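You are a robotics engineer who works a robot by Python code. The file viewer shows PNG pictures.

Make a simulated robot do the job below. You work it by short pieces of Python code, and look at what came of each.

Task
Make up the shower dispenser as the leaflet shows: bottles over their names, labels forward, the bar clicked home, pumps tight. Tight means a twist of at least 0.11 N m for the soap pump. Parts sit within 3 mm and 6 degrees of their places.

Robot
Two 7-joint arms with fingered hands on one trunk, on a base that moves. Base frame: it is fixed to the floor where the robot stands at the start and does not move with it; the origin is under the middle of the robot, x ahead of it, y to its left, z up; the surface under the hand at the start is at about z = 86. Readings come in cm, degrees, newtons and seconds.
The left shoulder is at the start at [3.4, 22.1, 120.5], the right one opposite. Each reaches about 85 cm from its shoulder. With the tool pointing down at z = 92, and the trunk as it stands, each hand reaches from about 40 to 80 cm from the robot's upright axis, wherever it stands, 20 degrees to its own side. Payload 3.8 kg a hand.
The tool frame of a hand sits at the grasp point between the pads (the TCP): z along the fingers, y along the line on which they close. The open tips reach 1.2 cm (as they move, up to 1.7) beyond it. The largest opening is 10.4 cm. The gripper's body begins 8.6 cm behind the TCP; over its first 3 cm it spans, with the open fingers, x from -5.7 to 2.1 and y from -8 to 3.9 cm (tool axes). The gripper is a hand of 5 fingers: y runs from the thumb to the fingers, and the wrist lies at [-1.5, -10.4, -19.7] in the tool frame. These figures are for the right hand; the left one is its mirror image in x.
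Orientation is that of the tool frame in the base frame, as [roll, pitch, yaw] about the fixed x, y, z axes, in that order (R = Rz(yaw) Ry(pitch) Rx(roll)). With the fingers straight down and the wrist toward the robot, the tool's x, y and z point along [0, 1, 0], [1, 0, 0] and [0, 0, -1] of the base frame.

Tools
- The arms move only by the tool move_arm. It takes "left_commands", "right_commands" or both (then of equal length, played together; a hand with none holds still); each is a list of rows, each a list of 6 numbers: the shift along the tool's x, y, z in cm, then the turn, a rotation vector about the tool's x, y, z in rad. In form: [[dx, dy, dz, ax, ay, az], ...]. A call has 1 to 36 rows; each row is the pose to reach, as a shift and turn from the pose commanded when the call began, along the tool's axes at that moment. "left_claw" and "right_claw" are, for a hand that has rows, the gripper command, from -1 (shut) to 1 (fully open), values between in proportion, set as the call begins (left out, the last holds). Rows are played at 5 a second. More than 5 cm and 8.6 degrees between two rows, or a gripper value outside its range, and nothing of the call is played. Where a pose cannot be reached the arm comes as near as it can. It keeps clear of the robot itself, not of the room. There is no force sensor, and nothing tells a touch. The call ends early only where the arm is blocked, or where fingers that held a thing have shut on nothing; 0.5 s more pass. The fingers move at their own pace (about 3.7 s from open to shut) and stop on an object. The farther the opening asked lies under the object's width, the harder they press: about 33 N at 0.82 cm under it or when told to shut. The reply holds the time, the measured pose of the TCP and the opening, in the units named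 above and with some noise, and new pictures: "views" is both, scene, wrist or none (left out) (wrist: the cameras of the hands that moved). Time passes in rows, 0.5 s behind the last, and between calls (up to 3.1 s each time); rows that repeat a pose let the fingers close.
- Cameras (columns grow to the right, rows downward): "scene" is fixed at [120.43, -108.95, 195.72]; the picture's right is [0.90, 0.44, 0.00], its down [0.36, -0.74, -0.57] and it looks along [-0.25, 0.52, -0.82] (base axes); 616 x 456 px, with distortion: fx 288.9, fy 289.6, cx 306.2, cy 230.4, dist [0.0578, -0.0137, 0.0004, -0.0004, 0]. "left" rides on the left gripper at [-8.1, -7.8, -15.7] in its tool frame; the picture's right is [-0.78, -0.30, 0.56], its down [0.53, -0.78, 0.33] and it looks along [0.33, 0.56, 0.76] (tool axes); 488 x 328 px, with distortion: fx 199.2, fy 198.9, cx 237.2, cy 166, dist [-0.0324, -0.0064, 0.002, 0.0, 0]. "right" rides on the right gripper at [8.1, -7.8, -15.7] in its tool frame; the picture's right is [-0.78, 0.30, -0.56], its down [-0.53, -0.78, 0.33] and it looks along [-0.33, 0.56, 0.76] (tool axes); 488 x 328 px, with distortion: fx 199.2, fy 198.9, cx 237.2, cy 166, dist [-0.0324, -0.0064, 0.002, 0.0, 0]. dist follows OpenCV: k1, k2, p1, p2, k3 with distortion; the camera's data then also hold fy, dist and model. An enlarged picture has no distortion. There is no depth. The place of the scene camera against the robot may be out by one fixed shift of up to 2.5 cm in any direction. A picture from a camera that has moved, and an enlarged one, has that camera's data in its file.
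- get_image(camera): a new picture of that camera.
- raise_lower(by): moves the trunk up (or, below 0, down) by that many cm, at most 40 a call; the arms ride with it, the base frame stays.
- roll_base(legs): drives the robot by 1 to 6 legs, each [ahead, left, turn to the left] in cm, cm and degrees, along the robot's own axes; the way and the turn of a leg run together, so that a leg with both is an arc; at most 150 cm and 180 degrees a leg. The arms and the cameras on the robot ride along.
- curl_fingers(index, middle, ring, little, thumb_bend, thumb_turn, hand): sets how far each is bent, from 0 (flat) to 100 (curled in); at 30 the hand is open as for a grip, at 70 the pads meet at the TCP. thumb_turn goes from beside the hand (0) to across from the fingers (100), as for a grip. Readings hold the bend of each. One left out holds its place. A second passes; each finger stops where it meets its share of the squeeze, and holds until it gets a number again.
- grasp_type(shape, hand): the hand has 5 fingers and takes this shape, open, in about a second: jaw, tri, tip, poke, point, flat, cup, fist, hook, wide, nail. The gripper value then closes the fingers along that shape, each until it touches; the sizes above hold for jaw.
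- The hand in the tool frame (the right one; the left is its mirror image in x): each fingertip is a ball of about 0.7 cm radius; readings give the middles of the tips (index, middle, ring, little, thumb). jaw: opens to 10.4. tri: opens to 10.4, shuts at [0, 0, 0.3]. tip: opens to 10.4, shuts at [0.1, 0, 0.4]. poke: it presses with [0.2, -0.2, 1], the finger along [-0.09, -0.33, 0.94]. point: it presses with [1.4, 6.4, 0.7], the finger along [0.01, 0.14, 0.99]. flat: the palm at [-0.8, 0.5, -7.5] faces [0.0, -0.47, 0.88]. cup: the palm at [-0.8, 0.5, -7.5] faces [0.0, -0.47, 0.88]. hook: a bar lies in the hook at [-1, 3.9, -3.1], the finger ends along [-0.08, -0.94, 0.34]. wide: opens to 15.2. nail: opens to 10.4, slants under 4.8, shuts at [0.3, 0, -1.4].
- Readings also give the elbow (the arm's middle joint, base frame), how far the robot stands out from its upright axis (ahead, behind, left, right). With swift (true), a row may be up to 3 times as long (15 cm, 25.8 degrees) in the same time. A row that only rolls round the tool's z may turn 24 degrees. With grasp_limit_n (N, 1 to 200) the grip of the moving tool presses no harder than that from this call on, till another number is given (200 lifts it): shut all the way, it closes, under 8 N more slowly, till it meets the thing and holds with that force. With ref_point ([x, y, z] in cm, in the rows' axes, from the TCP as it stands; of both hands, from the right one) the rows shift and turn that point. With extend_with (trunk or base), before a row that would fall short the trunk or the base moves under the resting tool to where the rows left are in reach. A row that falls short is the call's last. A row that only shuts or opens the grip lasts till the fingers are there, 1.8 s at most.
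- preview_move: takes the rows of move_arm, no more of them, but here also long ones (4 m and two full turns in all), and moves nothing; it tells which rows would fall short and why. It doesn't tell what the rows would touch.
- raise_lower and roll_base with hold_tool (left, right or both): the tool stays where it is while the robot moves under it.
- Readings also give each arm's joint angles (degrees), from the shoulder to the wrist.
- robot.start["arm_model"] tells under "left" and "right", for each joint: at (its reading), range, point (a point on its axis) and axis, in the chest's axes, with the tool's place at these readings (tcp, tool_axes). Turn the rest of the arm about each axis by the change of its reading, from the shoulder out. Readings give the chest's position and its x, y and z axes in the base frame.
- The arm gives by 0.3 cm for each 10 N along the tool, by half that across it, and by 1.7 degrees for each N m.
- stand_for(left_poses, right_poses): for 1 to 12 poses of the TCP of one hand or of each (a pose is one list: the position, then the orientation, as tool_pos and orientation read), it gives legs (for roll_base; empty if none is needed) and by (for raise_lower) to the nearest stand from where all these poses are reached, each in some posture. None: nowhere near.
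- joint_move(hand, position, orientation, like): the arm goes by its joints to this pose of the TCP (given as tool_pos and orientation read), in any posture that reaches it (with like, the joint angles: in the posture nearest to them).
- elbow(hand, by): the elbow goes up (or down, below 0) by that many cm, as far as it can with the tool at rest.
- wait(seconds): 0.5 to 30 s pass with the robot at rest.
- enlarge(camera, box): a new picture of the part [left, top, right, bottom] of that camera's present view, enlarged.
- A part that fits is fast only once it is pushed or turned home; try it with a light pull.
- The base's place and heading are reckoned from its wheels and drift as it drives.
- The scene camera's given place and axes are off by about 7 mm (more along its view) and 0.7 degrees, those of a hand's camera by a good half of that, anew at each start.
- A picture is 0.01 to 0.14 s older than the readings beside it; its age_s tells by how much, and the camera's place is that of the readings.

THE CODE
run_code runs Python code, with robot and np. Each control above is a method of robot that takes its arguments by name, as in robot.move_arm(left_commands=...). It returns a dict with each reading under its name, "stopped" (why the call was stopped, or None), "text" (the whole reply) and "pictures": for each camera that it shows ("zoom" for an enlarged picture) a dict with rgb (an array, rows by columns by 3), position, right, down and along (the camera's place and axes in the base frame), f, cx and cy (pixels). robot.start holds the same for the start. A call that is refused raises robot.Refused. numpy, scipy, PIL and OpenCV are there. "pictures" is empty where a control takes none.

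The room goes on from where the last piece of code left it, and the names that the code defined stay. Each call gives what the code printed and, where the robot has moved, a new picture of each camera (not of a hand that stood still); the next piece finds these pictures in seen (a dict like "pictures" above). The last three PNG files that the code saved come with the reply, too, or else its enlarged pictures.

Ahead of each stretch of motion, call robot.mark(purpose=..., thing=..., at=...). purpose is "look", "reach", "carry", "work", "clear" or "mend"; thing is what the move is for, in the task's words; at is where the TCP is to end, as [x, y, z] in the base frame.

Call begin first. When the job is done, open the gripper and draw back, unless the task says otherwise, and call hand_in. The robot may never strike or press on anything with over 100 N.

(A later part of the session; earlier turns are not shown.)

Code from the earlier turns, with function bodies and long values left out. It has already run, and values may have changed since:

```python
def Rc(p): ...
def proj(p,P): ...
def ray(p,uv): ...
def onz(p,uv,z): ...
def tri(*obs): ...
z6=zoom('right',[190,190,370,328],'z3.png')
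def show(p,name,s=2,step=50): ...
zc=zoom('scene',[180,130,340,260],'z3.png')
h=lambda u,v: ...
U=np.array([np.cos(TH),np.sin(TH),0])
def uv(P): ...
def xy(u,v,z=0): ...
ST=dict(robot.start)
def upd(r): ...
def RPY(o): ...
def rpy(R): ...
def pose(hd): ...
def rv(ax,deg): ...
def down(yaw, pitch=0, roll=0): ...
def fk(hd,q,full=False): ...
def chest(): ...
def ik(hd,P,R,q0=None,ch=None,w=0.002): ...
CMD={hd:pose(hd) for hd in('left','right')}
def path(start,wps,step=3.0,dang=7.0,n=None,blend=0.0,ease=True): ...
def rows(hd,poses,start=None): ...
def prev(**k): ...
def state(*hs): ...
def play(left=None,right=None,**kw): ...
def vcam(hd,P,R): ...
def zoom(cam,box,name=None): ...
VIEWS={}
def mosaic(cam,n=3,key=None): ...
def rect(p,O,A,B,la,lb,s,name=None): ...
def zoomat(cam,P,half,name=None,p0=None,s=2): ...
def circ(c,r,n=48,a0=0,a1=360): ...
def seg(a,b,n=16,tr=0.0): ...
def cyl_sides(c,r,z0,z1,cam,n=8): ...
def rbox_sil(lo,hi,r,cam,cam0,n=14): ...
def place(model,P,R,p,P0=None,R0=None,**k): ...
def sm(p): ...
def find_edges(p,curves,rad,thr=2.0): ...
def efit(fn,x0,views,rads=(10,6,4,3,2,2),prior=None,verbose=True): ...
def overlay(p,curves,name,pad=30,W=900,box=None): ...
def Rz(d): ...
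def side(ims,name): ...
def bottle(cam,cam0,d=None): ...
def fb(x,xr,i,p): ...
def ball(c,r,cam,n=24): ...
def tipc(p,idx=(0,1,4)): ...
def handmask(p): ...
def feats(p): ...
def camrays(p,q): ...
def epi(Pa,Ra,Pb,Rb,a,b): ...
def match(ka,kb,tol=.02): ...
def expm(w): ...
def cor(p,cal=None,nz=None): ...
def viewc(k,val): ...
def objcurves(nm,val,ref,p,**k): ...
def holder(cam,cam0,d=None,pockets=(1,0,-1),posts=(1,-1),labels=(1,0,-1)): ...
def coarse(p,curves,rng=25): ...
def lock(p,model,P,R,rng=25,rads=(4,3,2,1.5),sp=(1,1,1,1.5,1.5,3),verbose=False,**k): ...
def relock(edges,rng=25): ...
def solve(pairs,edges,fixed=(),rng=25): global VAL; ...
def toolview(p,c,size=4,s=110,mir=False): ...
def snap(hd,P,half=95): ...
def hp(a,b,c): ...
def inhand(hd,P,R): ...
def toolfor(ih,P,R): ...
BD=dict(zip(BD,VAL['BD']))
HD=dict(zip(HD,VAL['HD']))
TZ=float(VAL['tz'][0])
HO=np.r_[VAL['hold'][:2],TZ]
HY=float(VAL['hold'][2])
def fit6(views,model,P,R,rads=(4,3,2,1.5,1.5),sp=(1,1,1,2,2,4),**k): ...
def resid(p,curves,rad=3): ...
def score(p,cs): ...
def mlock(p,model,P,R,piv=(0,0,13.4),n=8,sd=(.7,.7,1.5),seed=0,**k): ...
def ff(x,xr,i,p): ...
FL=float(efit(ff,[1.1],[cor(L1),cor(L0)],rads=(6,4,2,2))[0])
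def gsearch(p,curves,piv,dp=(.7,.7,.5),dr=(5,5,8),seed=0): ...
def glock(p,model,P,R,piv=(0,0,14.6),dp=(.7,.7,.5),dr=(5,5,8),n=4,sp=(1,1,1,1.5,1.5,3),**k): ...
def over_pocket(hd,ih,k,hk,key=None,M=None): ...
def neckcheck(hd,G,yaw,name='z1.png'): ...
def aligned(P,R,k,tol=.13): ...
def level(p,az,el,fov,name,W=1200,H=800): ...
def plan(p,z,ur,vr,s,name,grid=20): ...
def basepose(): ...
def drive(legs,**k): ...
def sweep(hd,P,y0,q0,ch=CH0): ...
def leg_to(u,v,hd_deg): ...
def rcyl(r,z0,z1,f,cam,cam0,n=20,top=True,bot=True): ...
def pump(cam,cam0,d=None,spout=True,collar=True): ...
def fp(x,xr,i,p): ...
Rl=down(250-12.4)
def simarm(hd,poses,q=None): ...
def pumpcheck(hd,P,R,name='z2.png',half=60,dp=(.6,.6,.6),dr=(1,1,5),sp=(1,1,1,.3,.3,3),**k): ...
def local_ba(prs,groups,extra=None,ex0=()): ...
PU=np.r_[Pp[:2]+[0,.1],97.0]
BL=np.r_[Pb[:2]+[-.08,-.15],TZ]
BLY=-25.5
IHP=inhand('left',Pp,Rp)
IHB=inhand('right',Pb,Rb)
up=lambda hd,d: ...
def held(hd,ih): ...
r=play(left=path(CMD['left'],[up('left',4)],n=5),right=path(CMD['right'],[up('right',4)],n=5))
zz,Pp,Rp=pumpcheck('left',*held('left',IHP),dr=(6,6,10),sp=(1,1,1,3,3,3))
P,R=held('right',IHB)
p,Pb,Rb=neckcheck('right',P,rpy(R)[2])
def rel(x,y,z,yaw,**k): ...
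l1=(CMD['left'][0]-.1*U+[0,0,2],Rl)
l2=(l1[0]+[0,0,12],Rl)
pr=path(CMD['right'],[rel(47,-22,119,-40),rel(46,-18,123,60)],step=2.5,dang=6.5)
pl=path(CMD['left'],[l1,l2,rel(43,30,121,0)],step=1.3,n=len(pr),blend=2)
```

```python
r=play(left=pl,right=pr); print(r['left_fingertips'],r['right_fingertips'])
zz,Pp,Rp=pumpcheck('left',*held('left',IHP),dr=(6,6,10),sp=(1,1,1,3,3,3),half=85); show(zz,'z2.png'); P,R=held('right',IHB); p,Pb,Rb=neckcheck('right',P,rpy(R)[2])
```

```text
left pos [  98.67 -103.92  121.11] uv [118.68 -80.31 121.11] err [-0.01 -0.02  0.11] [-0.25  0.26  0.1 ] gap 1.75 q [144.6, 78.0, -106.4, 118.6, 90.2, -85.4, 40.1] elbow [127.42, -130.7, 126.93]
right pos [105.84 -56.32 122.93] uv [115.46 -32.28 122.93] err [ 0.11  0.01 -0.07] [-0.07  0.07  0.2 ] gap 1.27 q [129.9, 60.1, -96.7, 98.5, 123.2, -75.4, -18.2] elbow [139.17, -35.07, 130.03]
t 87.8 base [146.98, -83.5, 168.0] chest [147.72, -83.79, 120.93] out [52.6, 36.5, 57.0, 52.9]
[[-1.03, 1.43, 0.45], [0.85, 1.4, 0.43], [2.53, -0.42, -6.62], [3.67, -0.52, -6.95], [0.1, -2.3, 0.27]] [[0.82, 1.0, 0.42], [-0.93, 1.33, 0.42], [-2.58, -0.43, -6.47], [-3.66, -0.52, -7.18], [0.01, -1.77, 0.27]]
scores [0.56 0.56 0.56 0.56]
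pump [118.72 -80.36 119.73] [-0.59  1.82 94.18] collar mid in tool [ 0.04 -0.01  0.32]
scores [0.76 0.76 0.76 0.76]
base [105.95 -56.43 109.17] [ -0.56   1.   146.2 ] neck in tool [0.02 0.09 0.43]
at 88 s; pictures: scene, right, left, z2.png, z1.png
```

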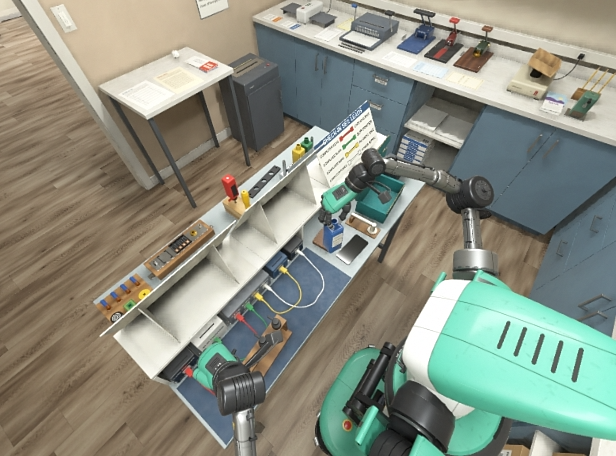

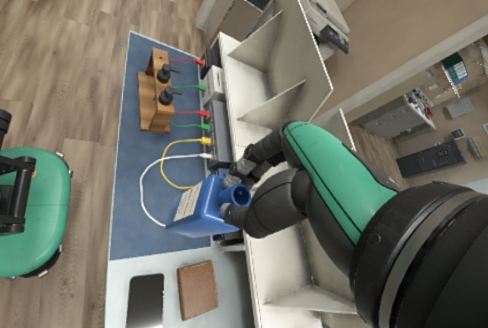

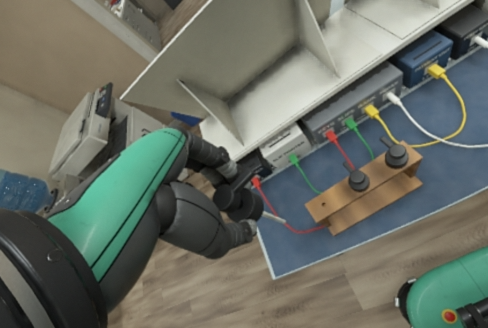

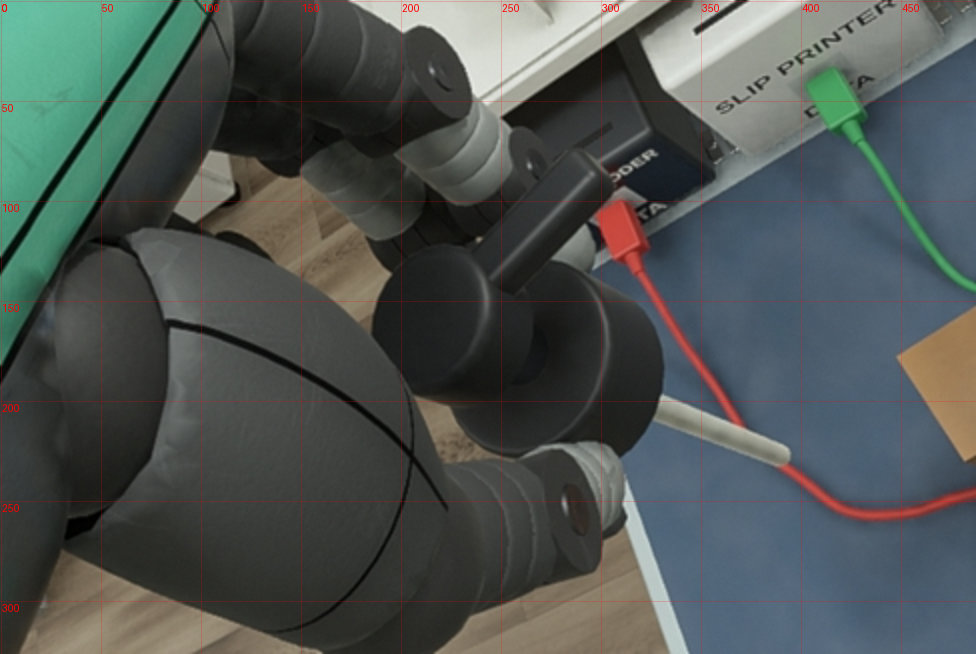

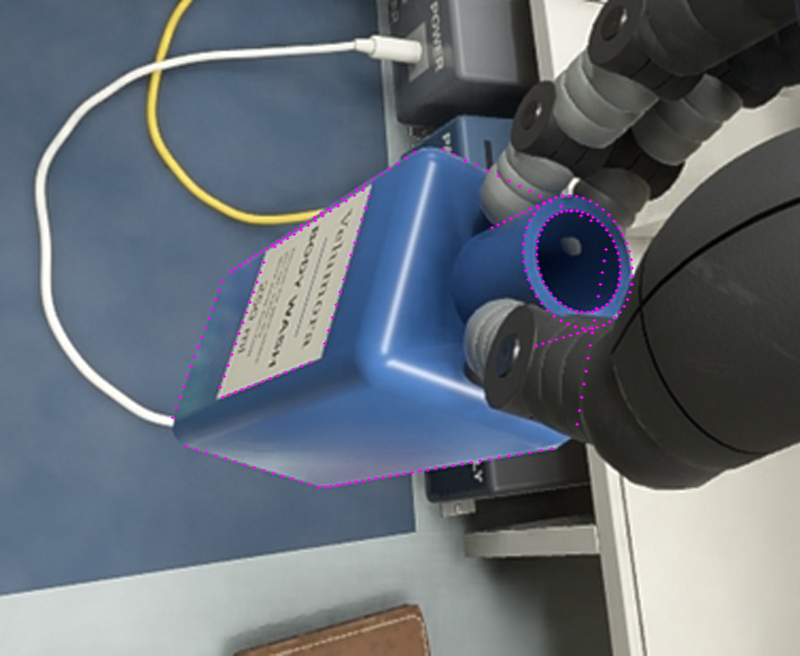

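```python
IHP=inhand('left',Pp,Rp); IHB=inhand('right',Pb,Rb)
def drive(legs,**k):
    off={hd:(pose(hd)[1].T@(CMD[hd][0]-pose(hd)[0]),pose(hd)[1].T@CMD[hd][1]) for hd in CMD}
    r=upd(robot.roll_base(legs=[[float(v) for v in l] for l in legs],**k))
    for hd in CMD: CMD[hd]=pose(hd)
    if r['stopped']: print('STOPPED',r['stopped'])
    state(); print('base uv',uv(basepose()[0]),ST['robot x, y, heading'][2]+12.4); return r
r=drive([leg_to(162,-96,180),[0,118.5,-90],[0,118.5,-90]])
P,R=held('right',IHB); p,Pb,Rb=neckcheck('right',P,rpy(R)[2])
```

```text
left pos [ 40.21 -76.15 121.05] uv [ 55.62 -65.74 121.05] err [0. 0. 0.] [0. 0. 0.] gap 1.75 q [144.6, 78.0, -106.4, 118.7, 90.2, -85.4, 40.1] elbow [11.56, -49.11, 126.65]
right pos [  33.03 -123.53  123.  ] uv [  58.79 -113.56  123.  ] err [0. 0. 0.] [0. 0. 0.] gap 1.41 q [129.9, 60.2, -96.7, 98.6, 123.1, -75.4, -18.1] elbow [-0.59, -145.15, 130.05]
t 104.1 base [-8.56, -96.05, -12.0] chest [-8.89, -96.05, 120.88] out [52.6, 34.9, 57.1, 52.8]
base uv [ 12.27 -95.65   0.  ] 0.40000000000000036
scores [0.76 0.76 0.76 0.76]
base [  33.35 -123.19  109.09] [  0.15   0.69 -34.58] neck in tool [-0.17  0.45  0.51]
at 104 s; pictures: scene, right, left, z1.png
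```

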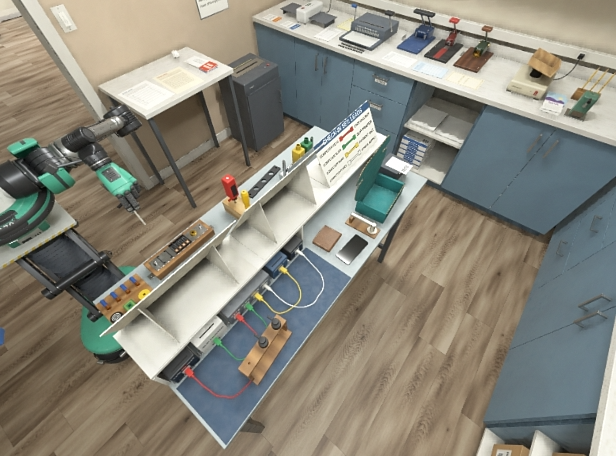

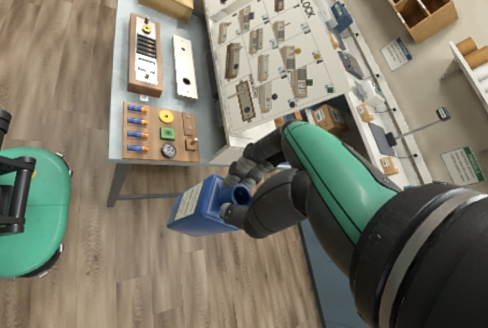

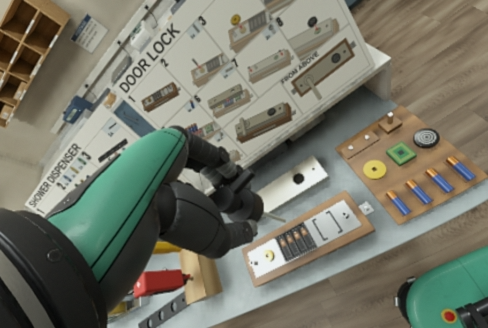

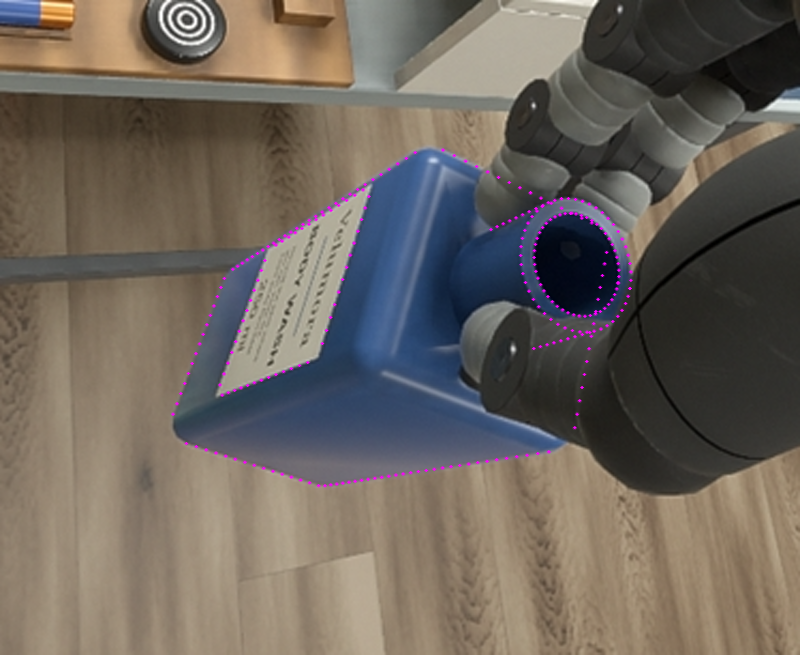

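```python
z6['cam']='right'; z6['tool']=VIEWS['R0']['tool']
X=tri((cor(zc),h(385,335)),(cor(z6),(343,323))); print('red top',uv(X[0]),X[1])
s=cor(dict(seen['right'],cam='right')); print(uv(onz(s,(108,160),TZ)),uv(onz(s,(117,5),TZ)))
s=zoomat('scene',CMD['left'][0]-[0,0,3],51,'z1.png'); sT=s
zT=zoomat('left',CMD['left'][0]-[0,0,3],60,'z2.png')
```

```text
red top [ 60.52 -31.05 108.49] [0.04, 0.04]
[ 48.84 -95.86  85.84] [ 46.28 -39.14  85.84]
at 104 s; pictures: z1.png, z2.png
```

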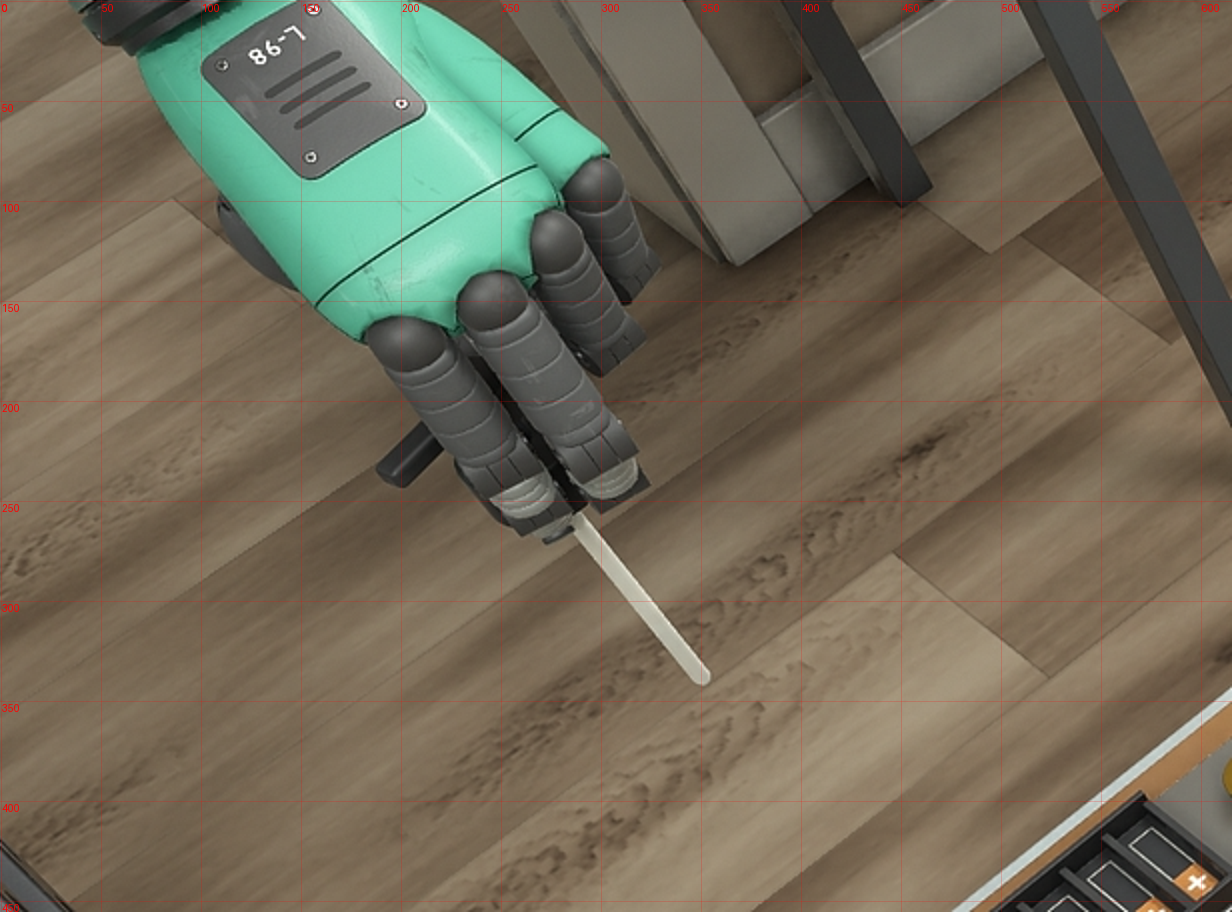

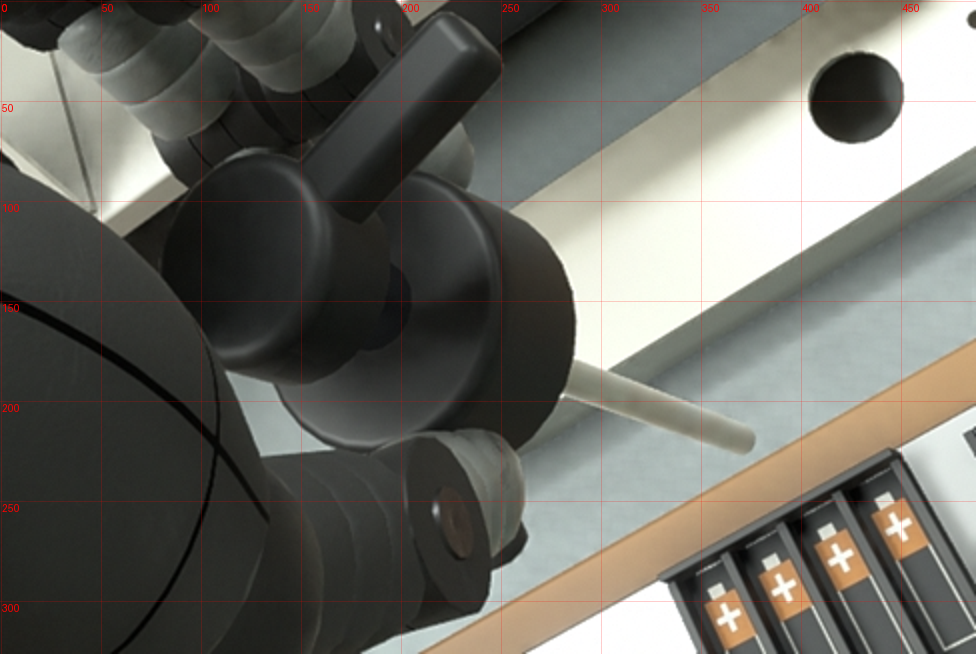

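```python
R6=mosaic('right',4,'R6'); L10=mosaic('left',4,'L10')
plan(cor(R6),TZ,(40,80),(-105,-20),12,'z1.png',5); plan(cor(L10),TZ,(40,80),(-105,-20),12,'z2.png',5)
q=cor(zT); Pp,Rp=glock(q,pump,*held('left',IHP),piv=(0,0,1),dp=(.6,.6,.6),dr=(4,4,8),sp=(1,1,1,3,3,3))
d=ray(q,h(742,439)); A=np.stack([d,Rp[:,2]],1); t=np.linalg.lstsq(A,Pp-q['position'],rcond=None); print('tube end centre below collar',t[0][1],t[1])
qs=cor(sT); sp_=proj(qs,Pp+Rp@[3.2,0,3.9])[0]; sh=np.array(h(392,474))-sp_; print(sh)
X=tri((q,h(742,439)),(qs,np.array(h(700,675))-sh)); print(Rp.T@(X[0]-Pp),X[1])
```

```text
scores [0.56 0.56 0.56 0.56]
tube end centre below collar 9.31463700974746 [0.]
[-8.09 11.52]
[ 0.04  0.08 -9.53] [0.05, 0.05]
at 104 s; pictures: z1.png, z2.png
```

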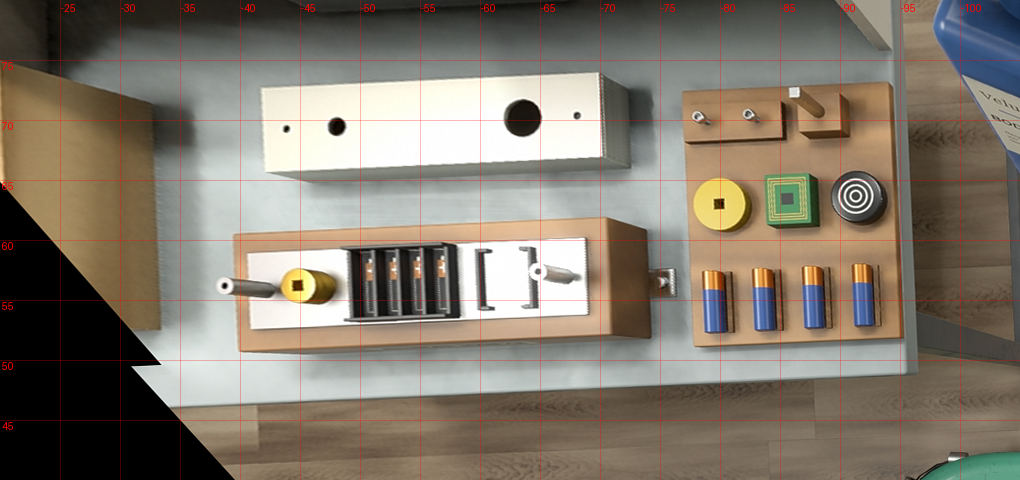

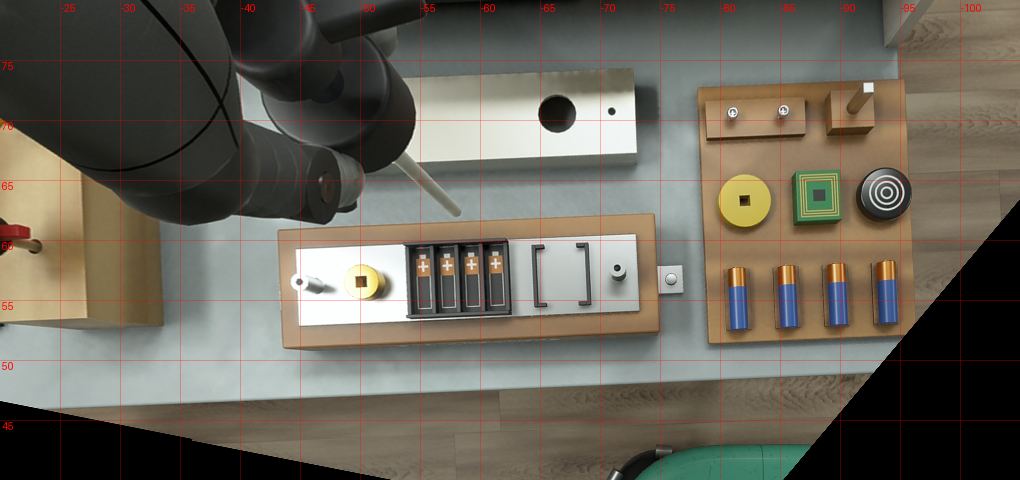

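```python
HOW,HYW=HO.copy(),HY
DR=dict(cw=xy(48.9,-96.5),co=xy(49.05,-95.4),a=2.5)
def w2o(P): return DR['co']+Rz(DR['a'])@(np.array(P)-DR['cw'])
def leg_w(u,v,a): o=uv(w2o(xy(u,v))); return leg_to(o[0],o[1],a+DR['a'])
r=play(right=path(CMD['right'],[rel(45,-16,126,82)],n=6),left=path(CMD['left'],[rel(42,34,123,0)],n=6))
r=drive([leg_w(12,4,0)])
R7=mosaic('right',4,'R7'); L11=mosaic('left',4,'L11')
HO=w2o(HOW); HY=HYW+DR['a']
for nm,M in(('z1.png',R7),('z2.png',L11)):
    q=cor(M); overlay(q,place(holder,HO,Rz(HY),q),nm,W=1000,pad=80)
```

```text
left pos [ 39.49 -71.59 123.16] uv [ 53.94 -61.44 123.16] err [-0.1  -0.06  0.16] [-0.06  0.22 -0.2 ] gap 1.75 q [146.0, 83.0, -103.2, 115.6, 92.1, -90.2, 32.4] elbow [10.12, -48.29, 125.1]
right pos [  32.02 -121.2   125.93] uv [  57.3  -111.5   125.93] err [-0.11 -0.14 -0.07] [ 0.15 -0.16  0.  ] gap 1.42 q [126.2, 52.7, -90.1, 88.8, 133.4, -85.6, -37.3] elbow [2.48, -142.97, 130.95]
t 105.8 base [-8.57, -96.09, -11.9] chest [-8.91, -96.06, 120.8] out [51.1, 34.9, 57.4, 50.2]
left pos [ 53.74  25.73 123.05] uv [ 46.96  36.67 123.05] err [0. 0. 0.] [0. 0. 0.] gap 1.65 q [146.0, 83.0, -103.3, 115.6, 92.1, -90.1, 32.4] elbow [22.94, 47.44, 125.2]
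right pos [ 49.   -24.36 125.93] uv [ 53.09 -13.27 125.93] err [0. 0. 0.] [0. 0. 0.] gap 1.42 q [126.2, 52.7, -90.1, 88.9, 133.4, -85.6, -37.2] elbow [20.91, -47.85, 130.95]
t 111.9 base [7.41, -1.45, -8.9] chest [6.69, -1.52, 120.85] out [51.1, 34.5, 57.3, 50.2]
base uv [7.55 0.18 0.  ] 3.5
at 112 s; pictures: scene, right, left, z1.png, z2.png
```

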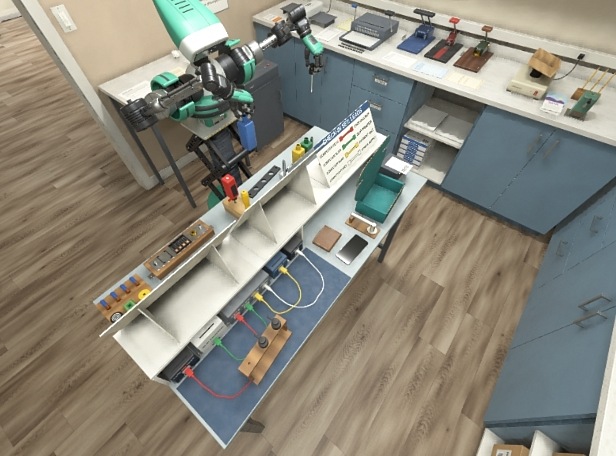

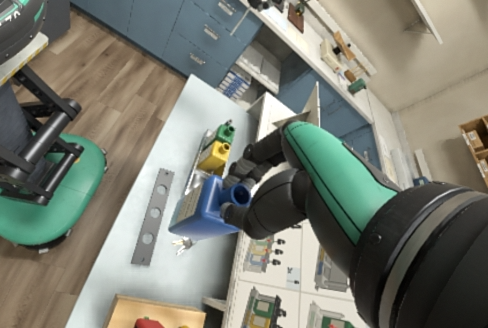

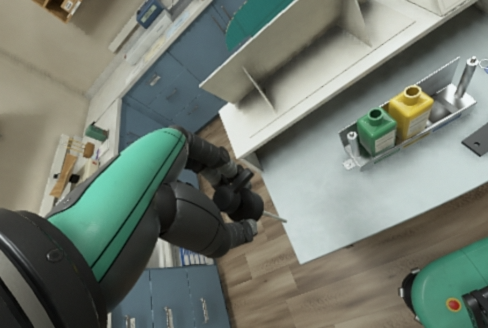

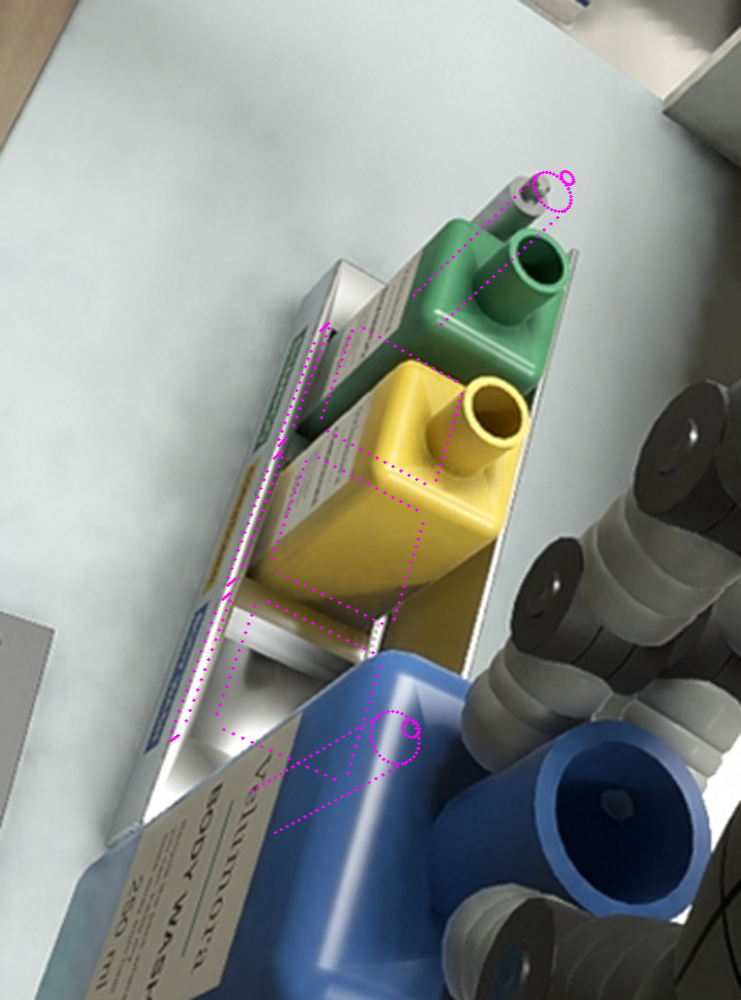

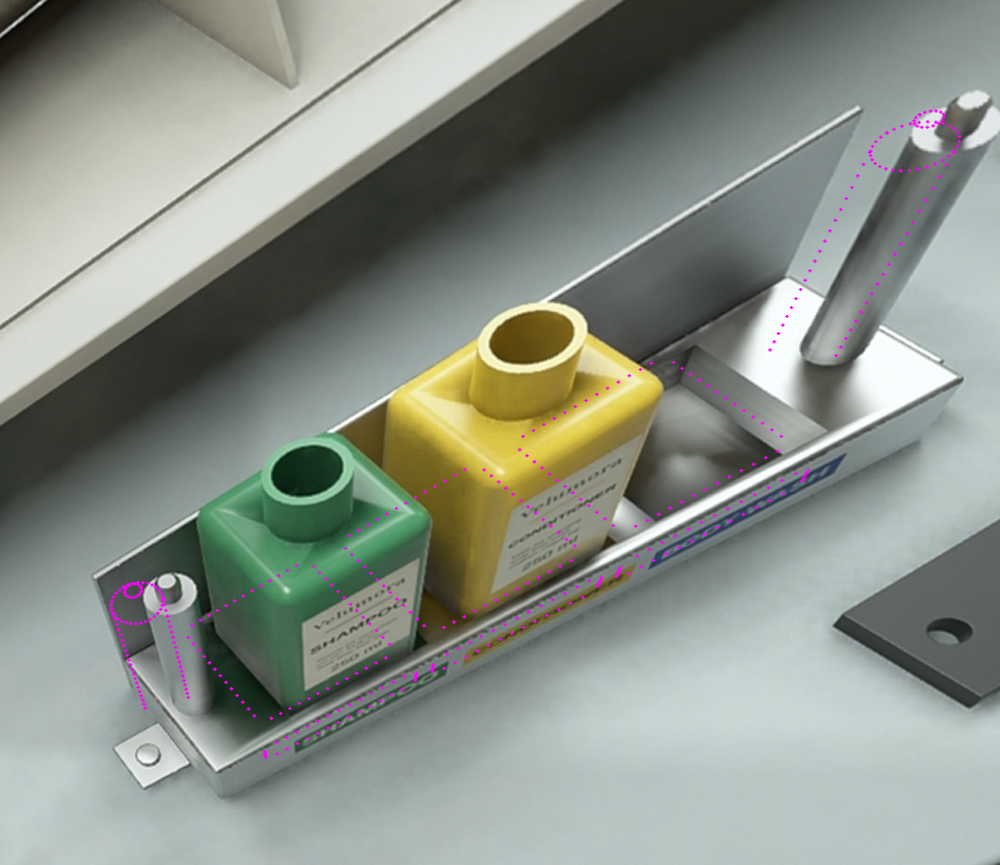

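```python
_holder=holder
def holder(cam,cam0,d=None,pockets=(1,0,-1),posts=(1,-1),labels=(1,0,-1),necks=()):
    c=_holder(cam,cam0,d,pockets,posts,labels)
    for k in necks:
        y=k*HD['pitch']; zt=FL+BD['T']; c+=[circ([0,y,zt],BD['R'],32),circ([0,y,zt],BD['ri'],32)]+cyl_sides([0,y],BD['R'],zt-1.3,zt-.2,cam,4)
    return c
def findholder(M,hk,dp=(1.5,1.5,.4),dr=(.4,.4,2.5),name=None):
    q=cor(M); P,R=glock(q,holder,HO,Rz(HY),piv=(0,0,8),dp=dp,dr=dr,sp=(.3,.3,.3,.2,.2,.5),n=3,**hk); print(M['cam'],P,rpy(R))
    if name: overlay(q,place(holder,P,R,q,**hk),name,W=900)
    return P,R
a=findholder(L11,dict(pockets=(-1,),necks=(1,0)),name='z1.png'); b=findholder(R7,dict(pockets=(),posts=(1,),necks=(1,0)),name='z2.png')
HO=(a[0]+b[0])/2; HY=(rpy(a[1])[2]+rpy(b[1])[2])/2; print(HO,HY,basepose()[1].T@(HO-basepose()[0]))
q=cor(R7); Pb,Rb=glock(q,bottle,*held('right',IHB)); IHB=inhand('right',Pb,Rb); print(IHB[0],rpy(Rb))
tg=toolfor(IHB,hp(-.1,-HD['pitch'],HD['h']+.7),Rz(HY)); w2=toolfor(IHB,hp(-7.5,-HD['pitch'],HD['h']+3),Rz(HY)); w1=toolfor(IHB,hp(-7.5,-HD['pitch']-1,HD['h']+10),Rz(HY))
pr=path(CMD['right'],[w1,w2,tg],step=2.2,dang=4,blend=2.5); print(len(pr),uv(held('right',IHB)[0])); prev(right=pr); simarm('right',pr);
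```

```text
scores [0.68 0.68 0.68]
left [61.26 -2.47 85.58] [-0.08  0.02 -9.61]
scores [0.7  0.69 0.69]
right [60.85 -1.92 85.58] [ 0.12  0.02 -9.43]
[61.06 -2.19 85.58] -9.521398145226813 [53.12  7.57 85.58]
scores [0.68 0.68 0.68 0.68]
[-0.44 -0.07 13.75] [ -1.59  -1.36 -10.09]
21 [ 53.57 -13.33 112.18]
every row is in reach
right fingertips at the last pose, as now bent (base frame): [[59.0, -7.4, 103.3], [60.9, -7.6, 103.4], [62.0, -9.9, 110.1], [63.1, -10.4, 110.7], [59.1, -10.2, 103.4]]
right [104.  29. -99.  79. 124. -56. -40.] 0.0 [[39.6, -31.5, 124.3], [61.4, -6.9, 123.1], [61.5, -3.4, 118.8]] cam [ 51.94  -3.43 119.26]
at 112 s; pictures: scene, z1.png, z2.png
```

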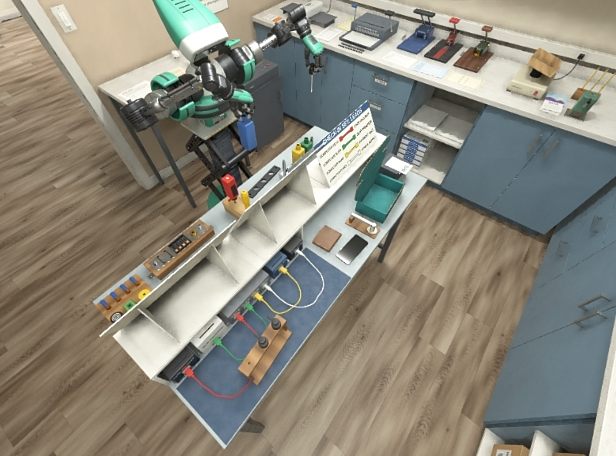

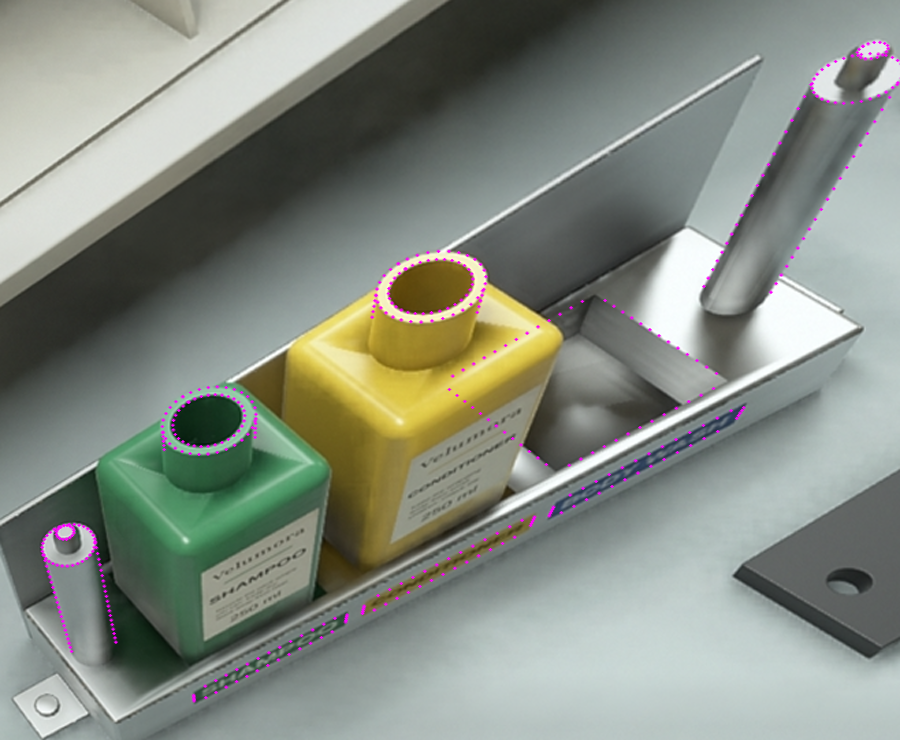

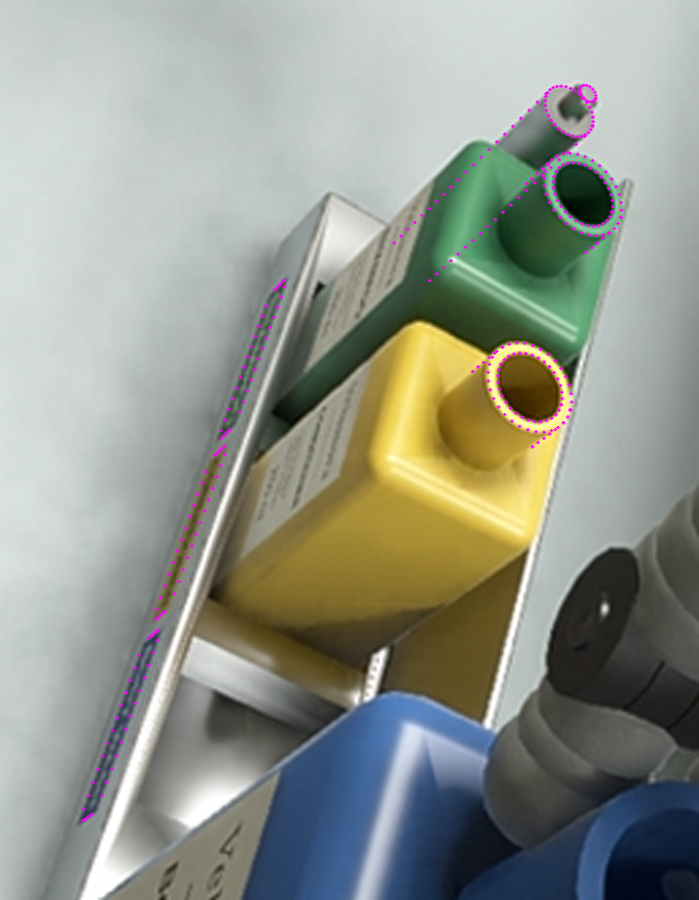

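```python
HO=np.array([60.9,-2.0,85.75])
tg=toolfor(IHB,hp(-.1,-HD['pitch'],HD['h']+.8),Rz(HY)); w2=toolfor(IHB,hp(-7.5,-HD['pitch'],HD['h']+3),Rz(HY)); w1=toolfor(IHB,hp(-7.5,-HD['pitch']-1,HD['h']+10),Rz(HY))
robot.mark(purpose='carry',thing='body wash bottle',at=(tg[0]-[0,0,3.2]).tolist())
r=play(right=path(CMD['right'],[w1,w2,tg],step=2.2,dang=4,blend=2.5)); print(r['right_fingertips'])
HKR=dict(pockets=(),posts=(-1,),necks=(1,0))
P,R=over_pocket('right',IHB,-1,HKR,'R8')
def second(hd,P,R,hk,model=bottle,name='z2.png',key=None,**k):
    q=cor(mosaic(hd,4,key)); Ph,Rh=glock(q,holder,HO,Rz(HY),piv=(0,0,6),dp=(1,1,.5),dr=(.4,.4,.6),sp=(.3,.3,.3,.2,.2,.2),n=2,**hk)
    E=Rh@Rz(HY).T; Pb,Rb=glock(q,model,Ph+E@(P-HO),E@R,dp=(.4,.4,.3),dr=(2,2,3),**k); print('second view: rel',Rh.T@(Pb-Ph),rpy(Rh.T@Rb))
    overlay(q,place(model,Pb,Rb,q)+place(holder,Ph,Rh,q,**hk),name,W=1000)
second('left',P,R,dict(pockets=(),necks=(1,0)))
```

```text
right pos [ 59.56  -8.35 103.8 ] uv [ 59.96   4.63 103.8 ] err [ 0.02  0.24 -0.15] [-0.03 -0.02  0.1 ] gap 1.37 q [103.6, 28.5, -98.4, 80.1, 122.9, -56.2, -39.6] elbow [31.84, -39.25, 124.38]
t 116.7 base [7.41, -1.46, -8.9] chest [6.67, -1.33, 121.01] out [59.3, 34.5, 57.4, 40.6]
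[[0.8, 0.98, 0.46], [-0.74, 1.26, 0.43], [-2.58, -0.43, -6.47], [-3.66, -0.52, -7.18], [0.15, -1.73, 0.37]]
scores [0.75 0.75]
scores [0.68 0.68 0.68 0.68]
holder [-0.02  0.12  0.02] [ 0.02  0.06 -9.47] | bottle rel [-0.25  0.24  4.26] [0.49 0.83 0.75]
scores [0.67 0.67]
scores [0.57 0.57 0.56 0.56]
second view: rel [-0.33 -6.07  4.3 ] [0.44 1.09 1.32]
at 117 s; pictures: scene, right, z1.png, z2.png
```

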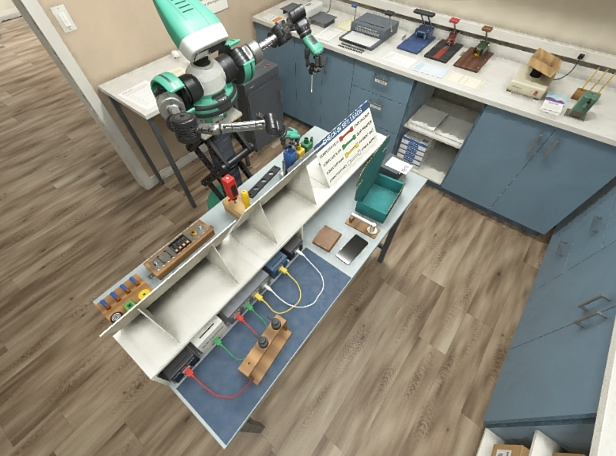

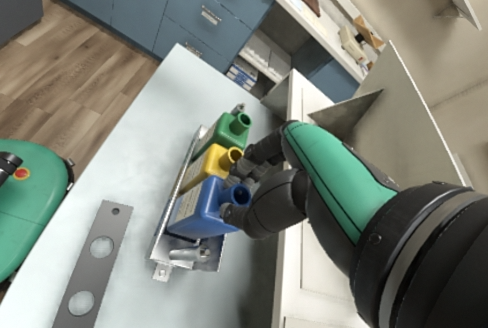

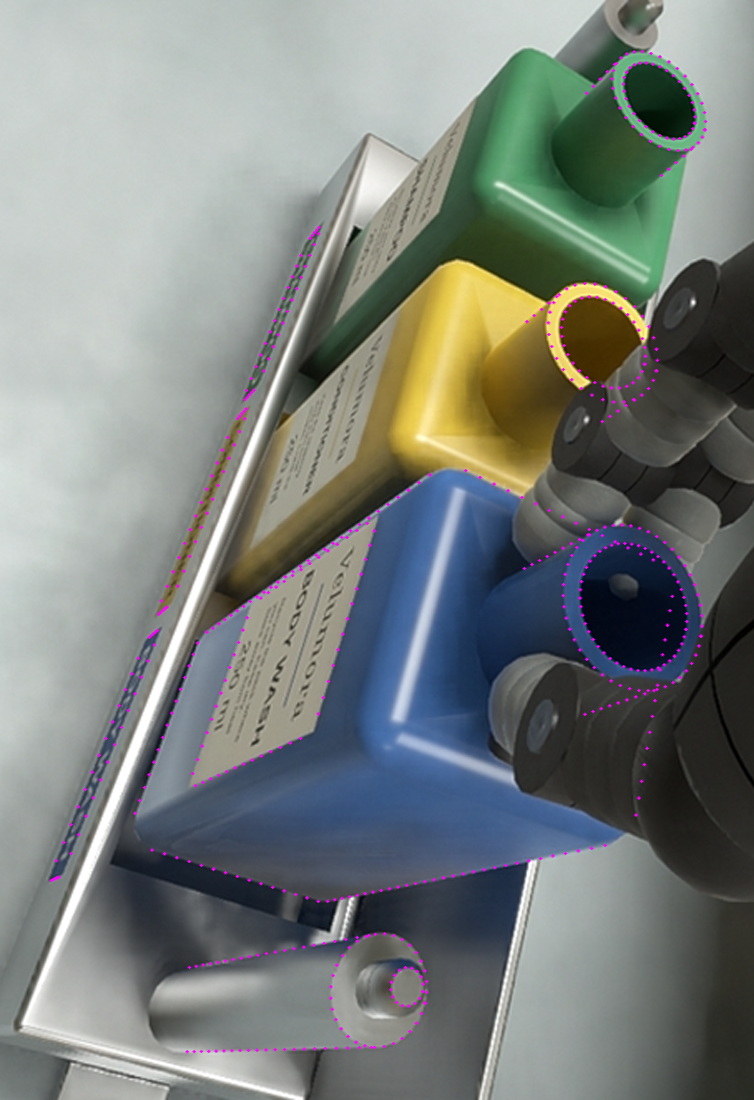

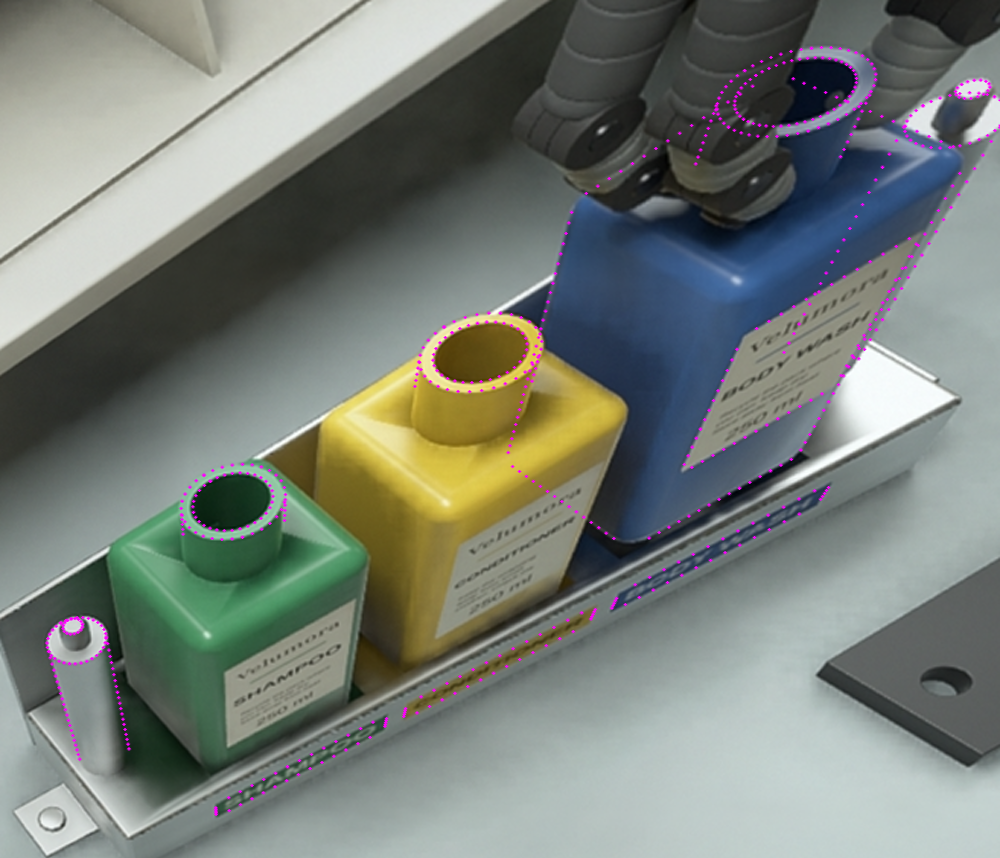

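```python
IHB=inhand('right',P+Rz(HY)@[-.03,.04,0],R)
r=play(right=path(CMD['right'],[toolfor(IHB,hp(0,-HD['pitch'],HD['h']+.25),Rz(HY))],n=3))
P,R=over_pocket('right',IHB,-1,HKR)
if aligned(P,R,-1):
    IHB=inhand('right',P,R)
    a=toolfor(IHB,hp(0,-HD['pitch'],HD['h']+.1),Rz(HY)); b=toolfor(IHB,hp(0,-HD['pitch'],HD['h']-.8),Rz(HY))
    r=play(right=[a]+path(a,[b],n=3)); print(r['right_fingertips'])
    P,R=over_pocket('right',IHB,-1,HKR)
second('left',P,R,dict(pockets=(),necks=(1,0)))
```

```text
right pos [ 59.67  -8.55 103.51] uv [ 60.11   4.46 103.51] err [ 0.08  0.21 -0.08] [-0.22  0.12 -0.05] gap 1.37 q [104.0, 28.8, -99.1, 81.0, 121.6, -55.2, -38.0] elbow [31.9, -39.31, 124.27]
t 117.6 base [7.41, -1.46, -8.9] chest [6.68, -1.33, 121.01] out [59.3, 34.5, 57.4, 40.8]
scores [0.77 0.77]
scores [0.68 0.68 0.68 0.68]
holder [-0.04  0.15  0.01] [ 0.11 -0.08 -9.46] | bottle rel [-0.04 -0.05  3.96] [-0.25  0.27 -0.27]
right pos [ 59.59  -8.47 102.4 ] uv [ 60.02   4.52 102.4 ] err [ 0.03  0.3  -0.07] [-0.22  0.05  0.08] gap 1.36 q [102.7, 29.1, -99.1, 81.4, 120.9, -54.1, -39.0] elbow [31.82, -39.85, 123.79]
t 118.6 base [7.41, -1.46, -8.9] chest [6.67, -1.33, 121.01] out [59.2, 34.5, 57.4, 41.0]
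[[0.88, 0.99, 0.43], [-0.86, 1.33, 0.27], [-2.58, -0.43, -6.47], [-3.66, -0.52, -7.18], [0.05, -1.73, 0.27]]
scores [0.76 0.76]
scores [0.66 0.66 0.66 0.66]
holder [-0.04  0.05  0.08] [ 0.01  0.03 -9.39] | bottle rel [-0.03  0.01  2.85] [0.41 0.12 0.69]
scores [0.65 0.65]
scores [0.55 0.55 0.55 0.55]
second view: rel [-0.05 -6.35  2.93] [-0.08  0.16  1.02]
at 119 s; pictures: scene, right, z1.png, z2.png
```

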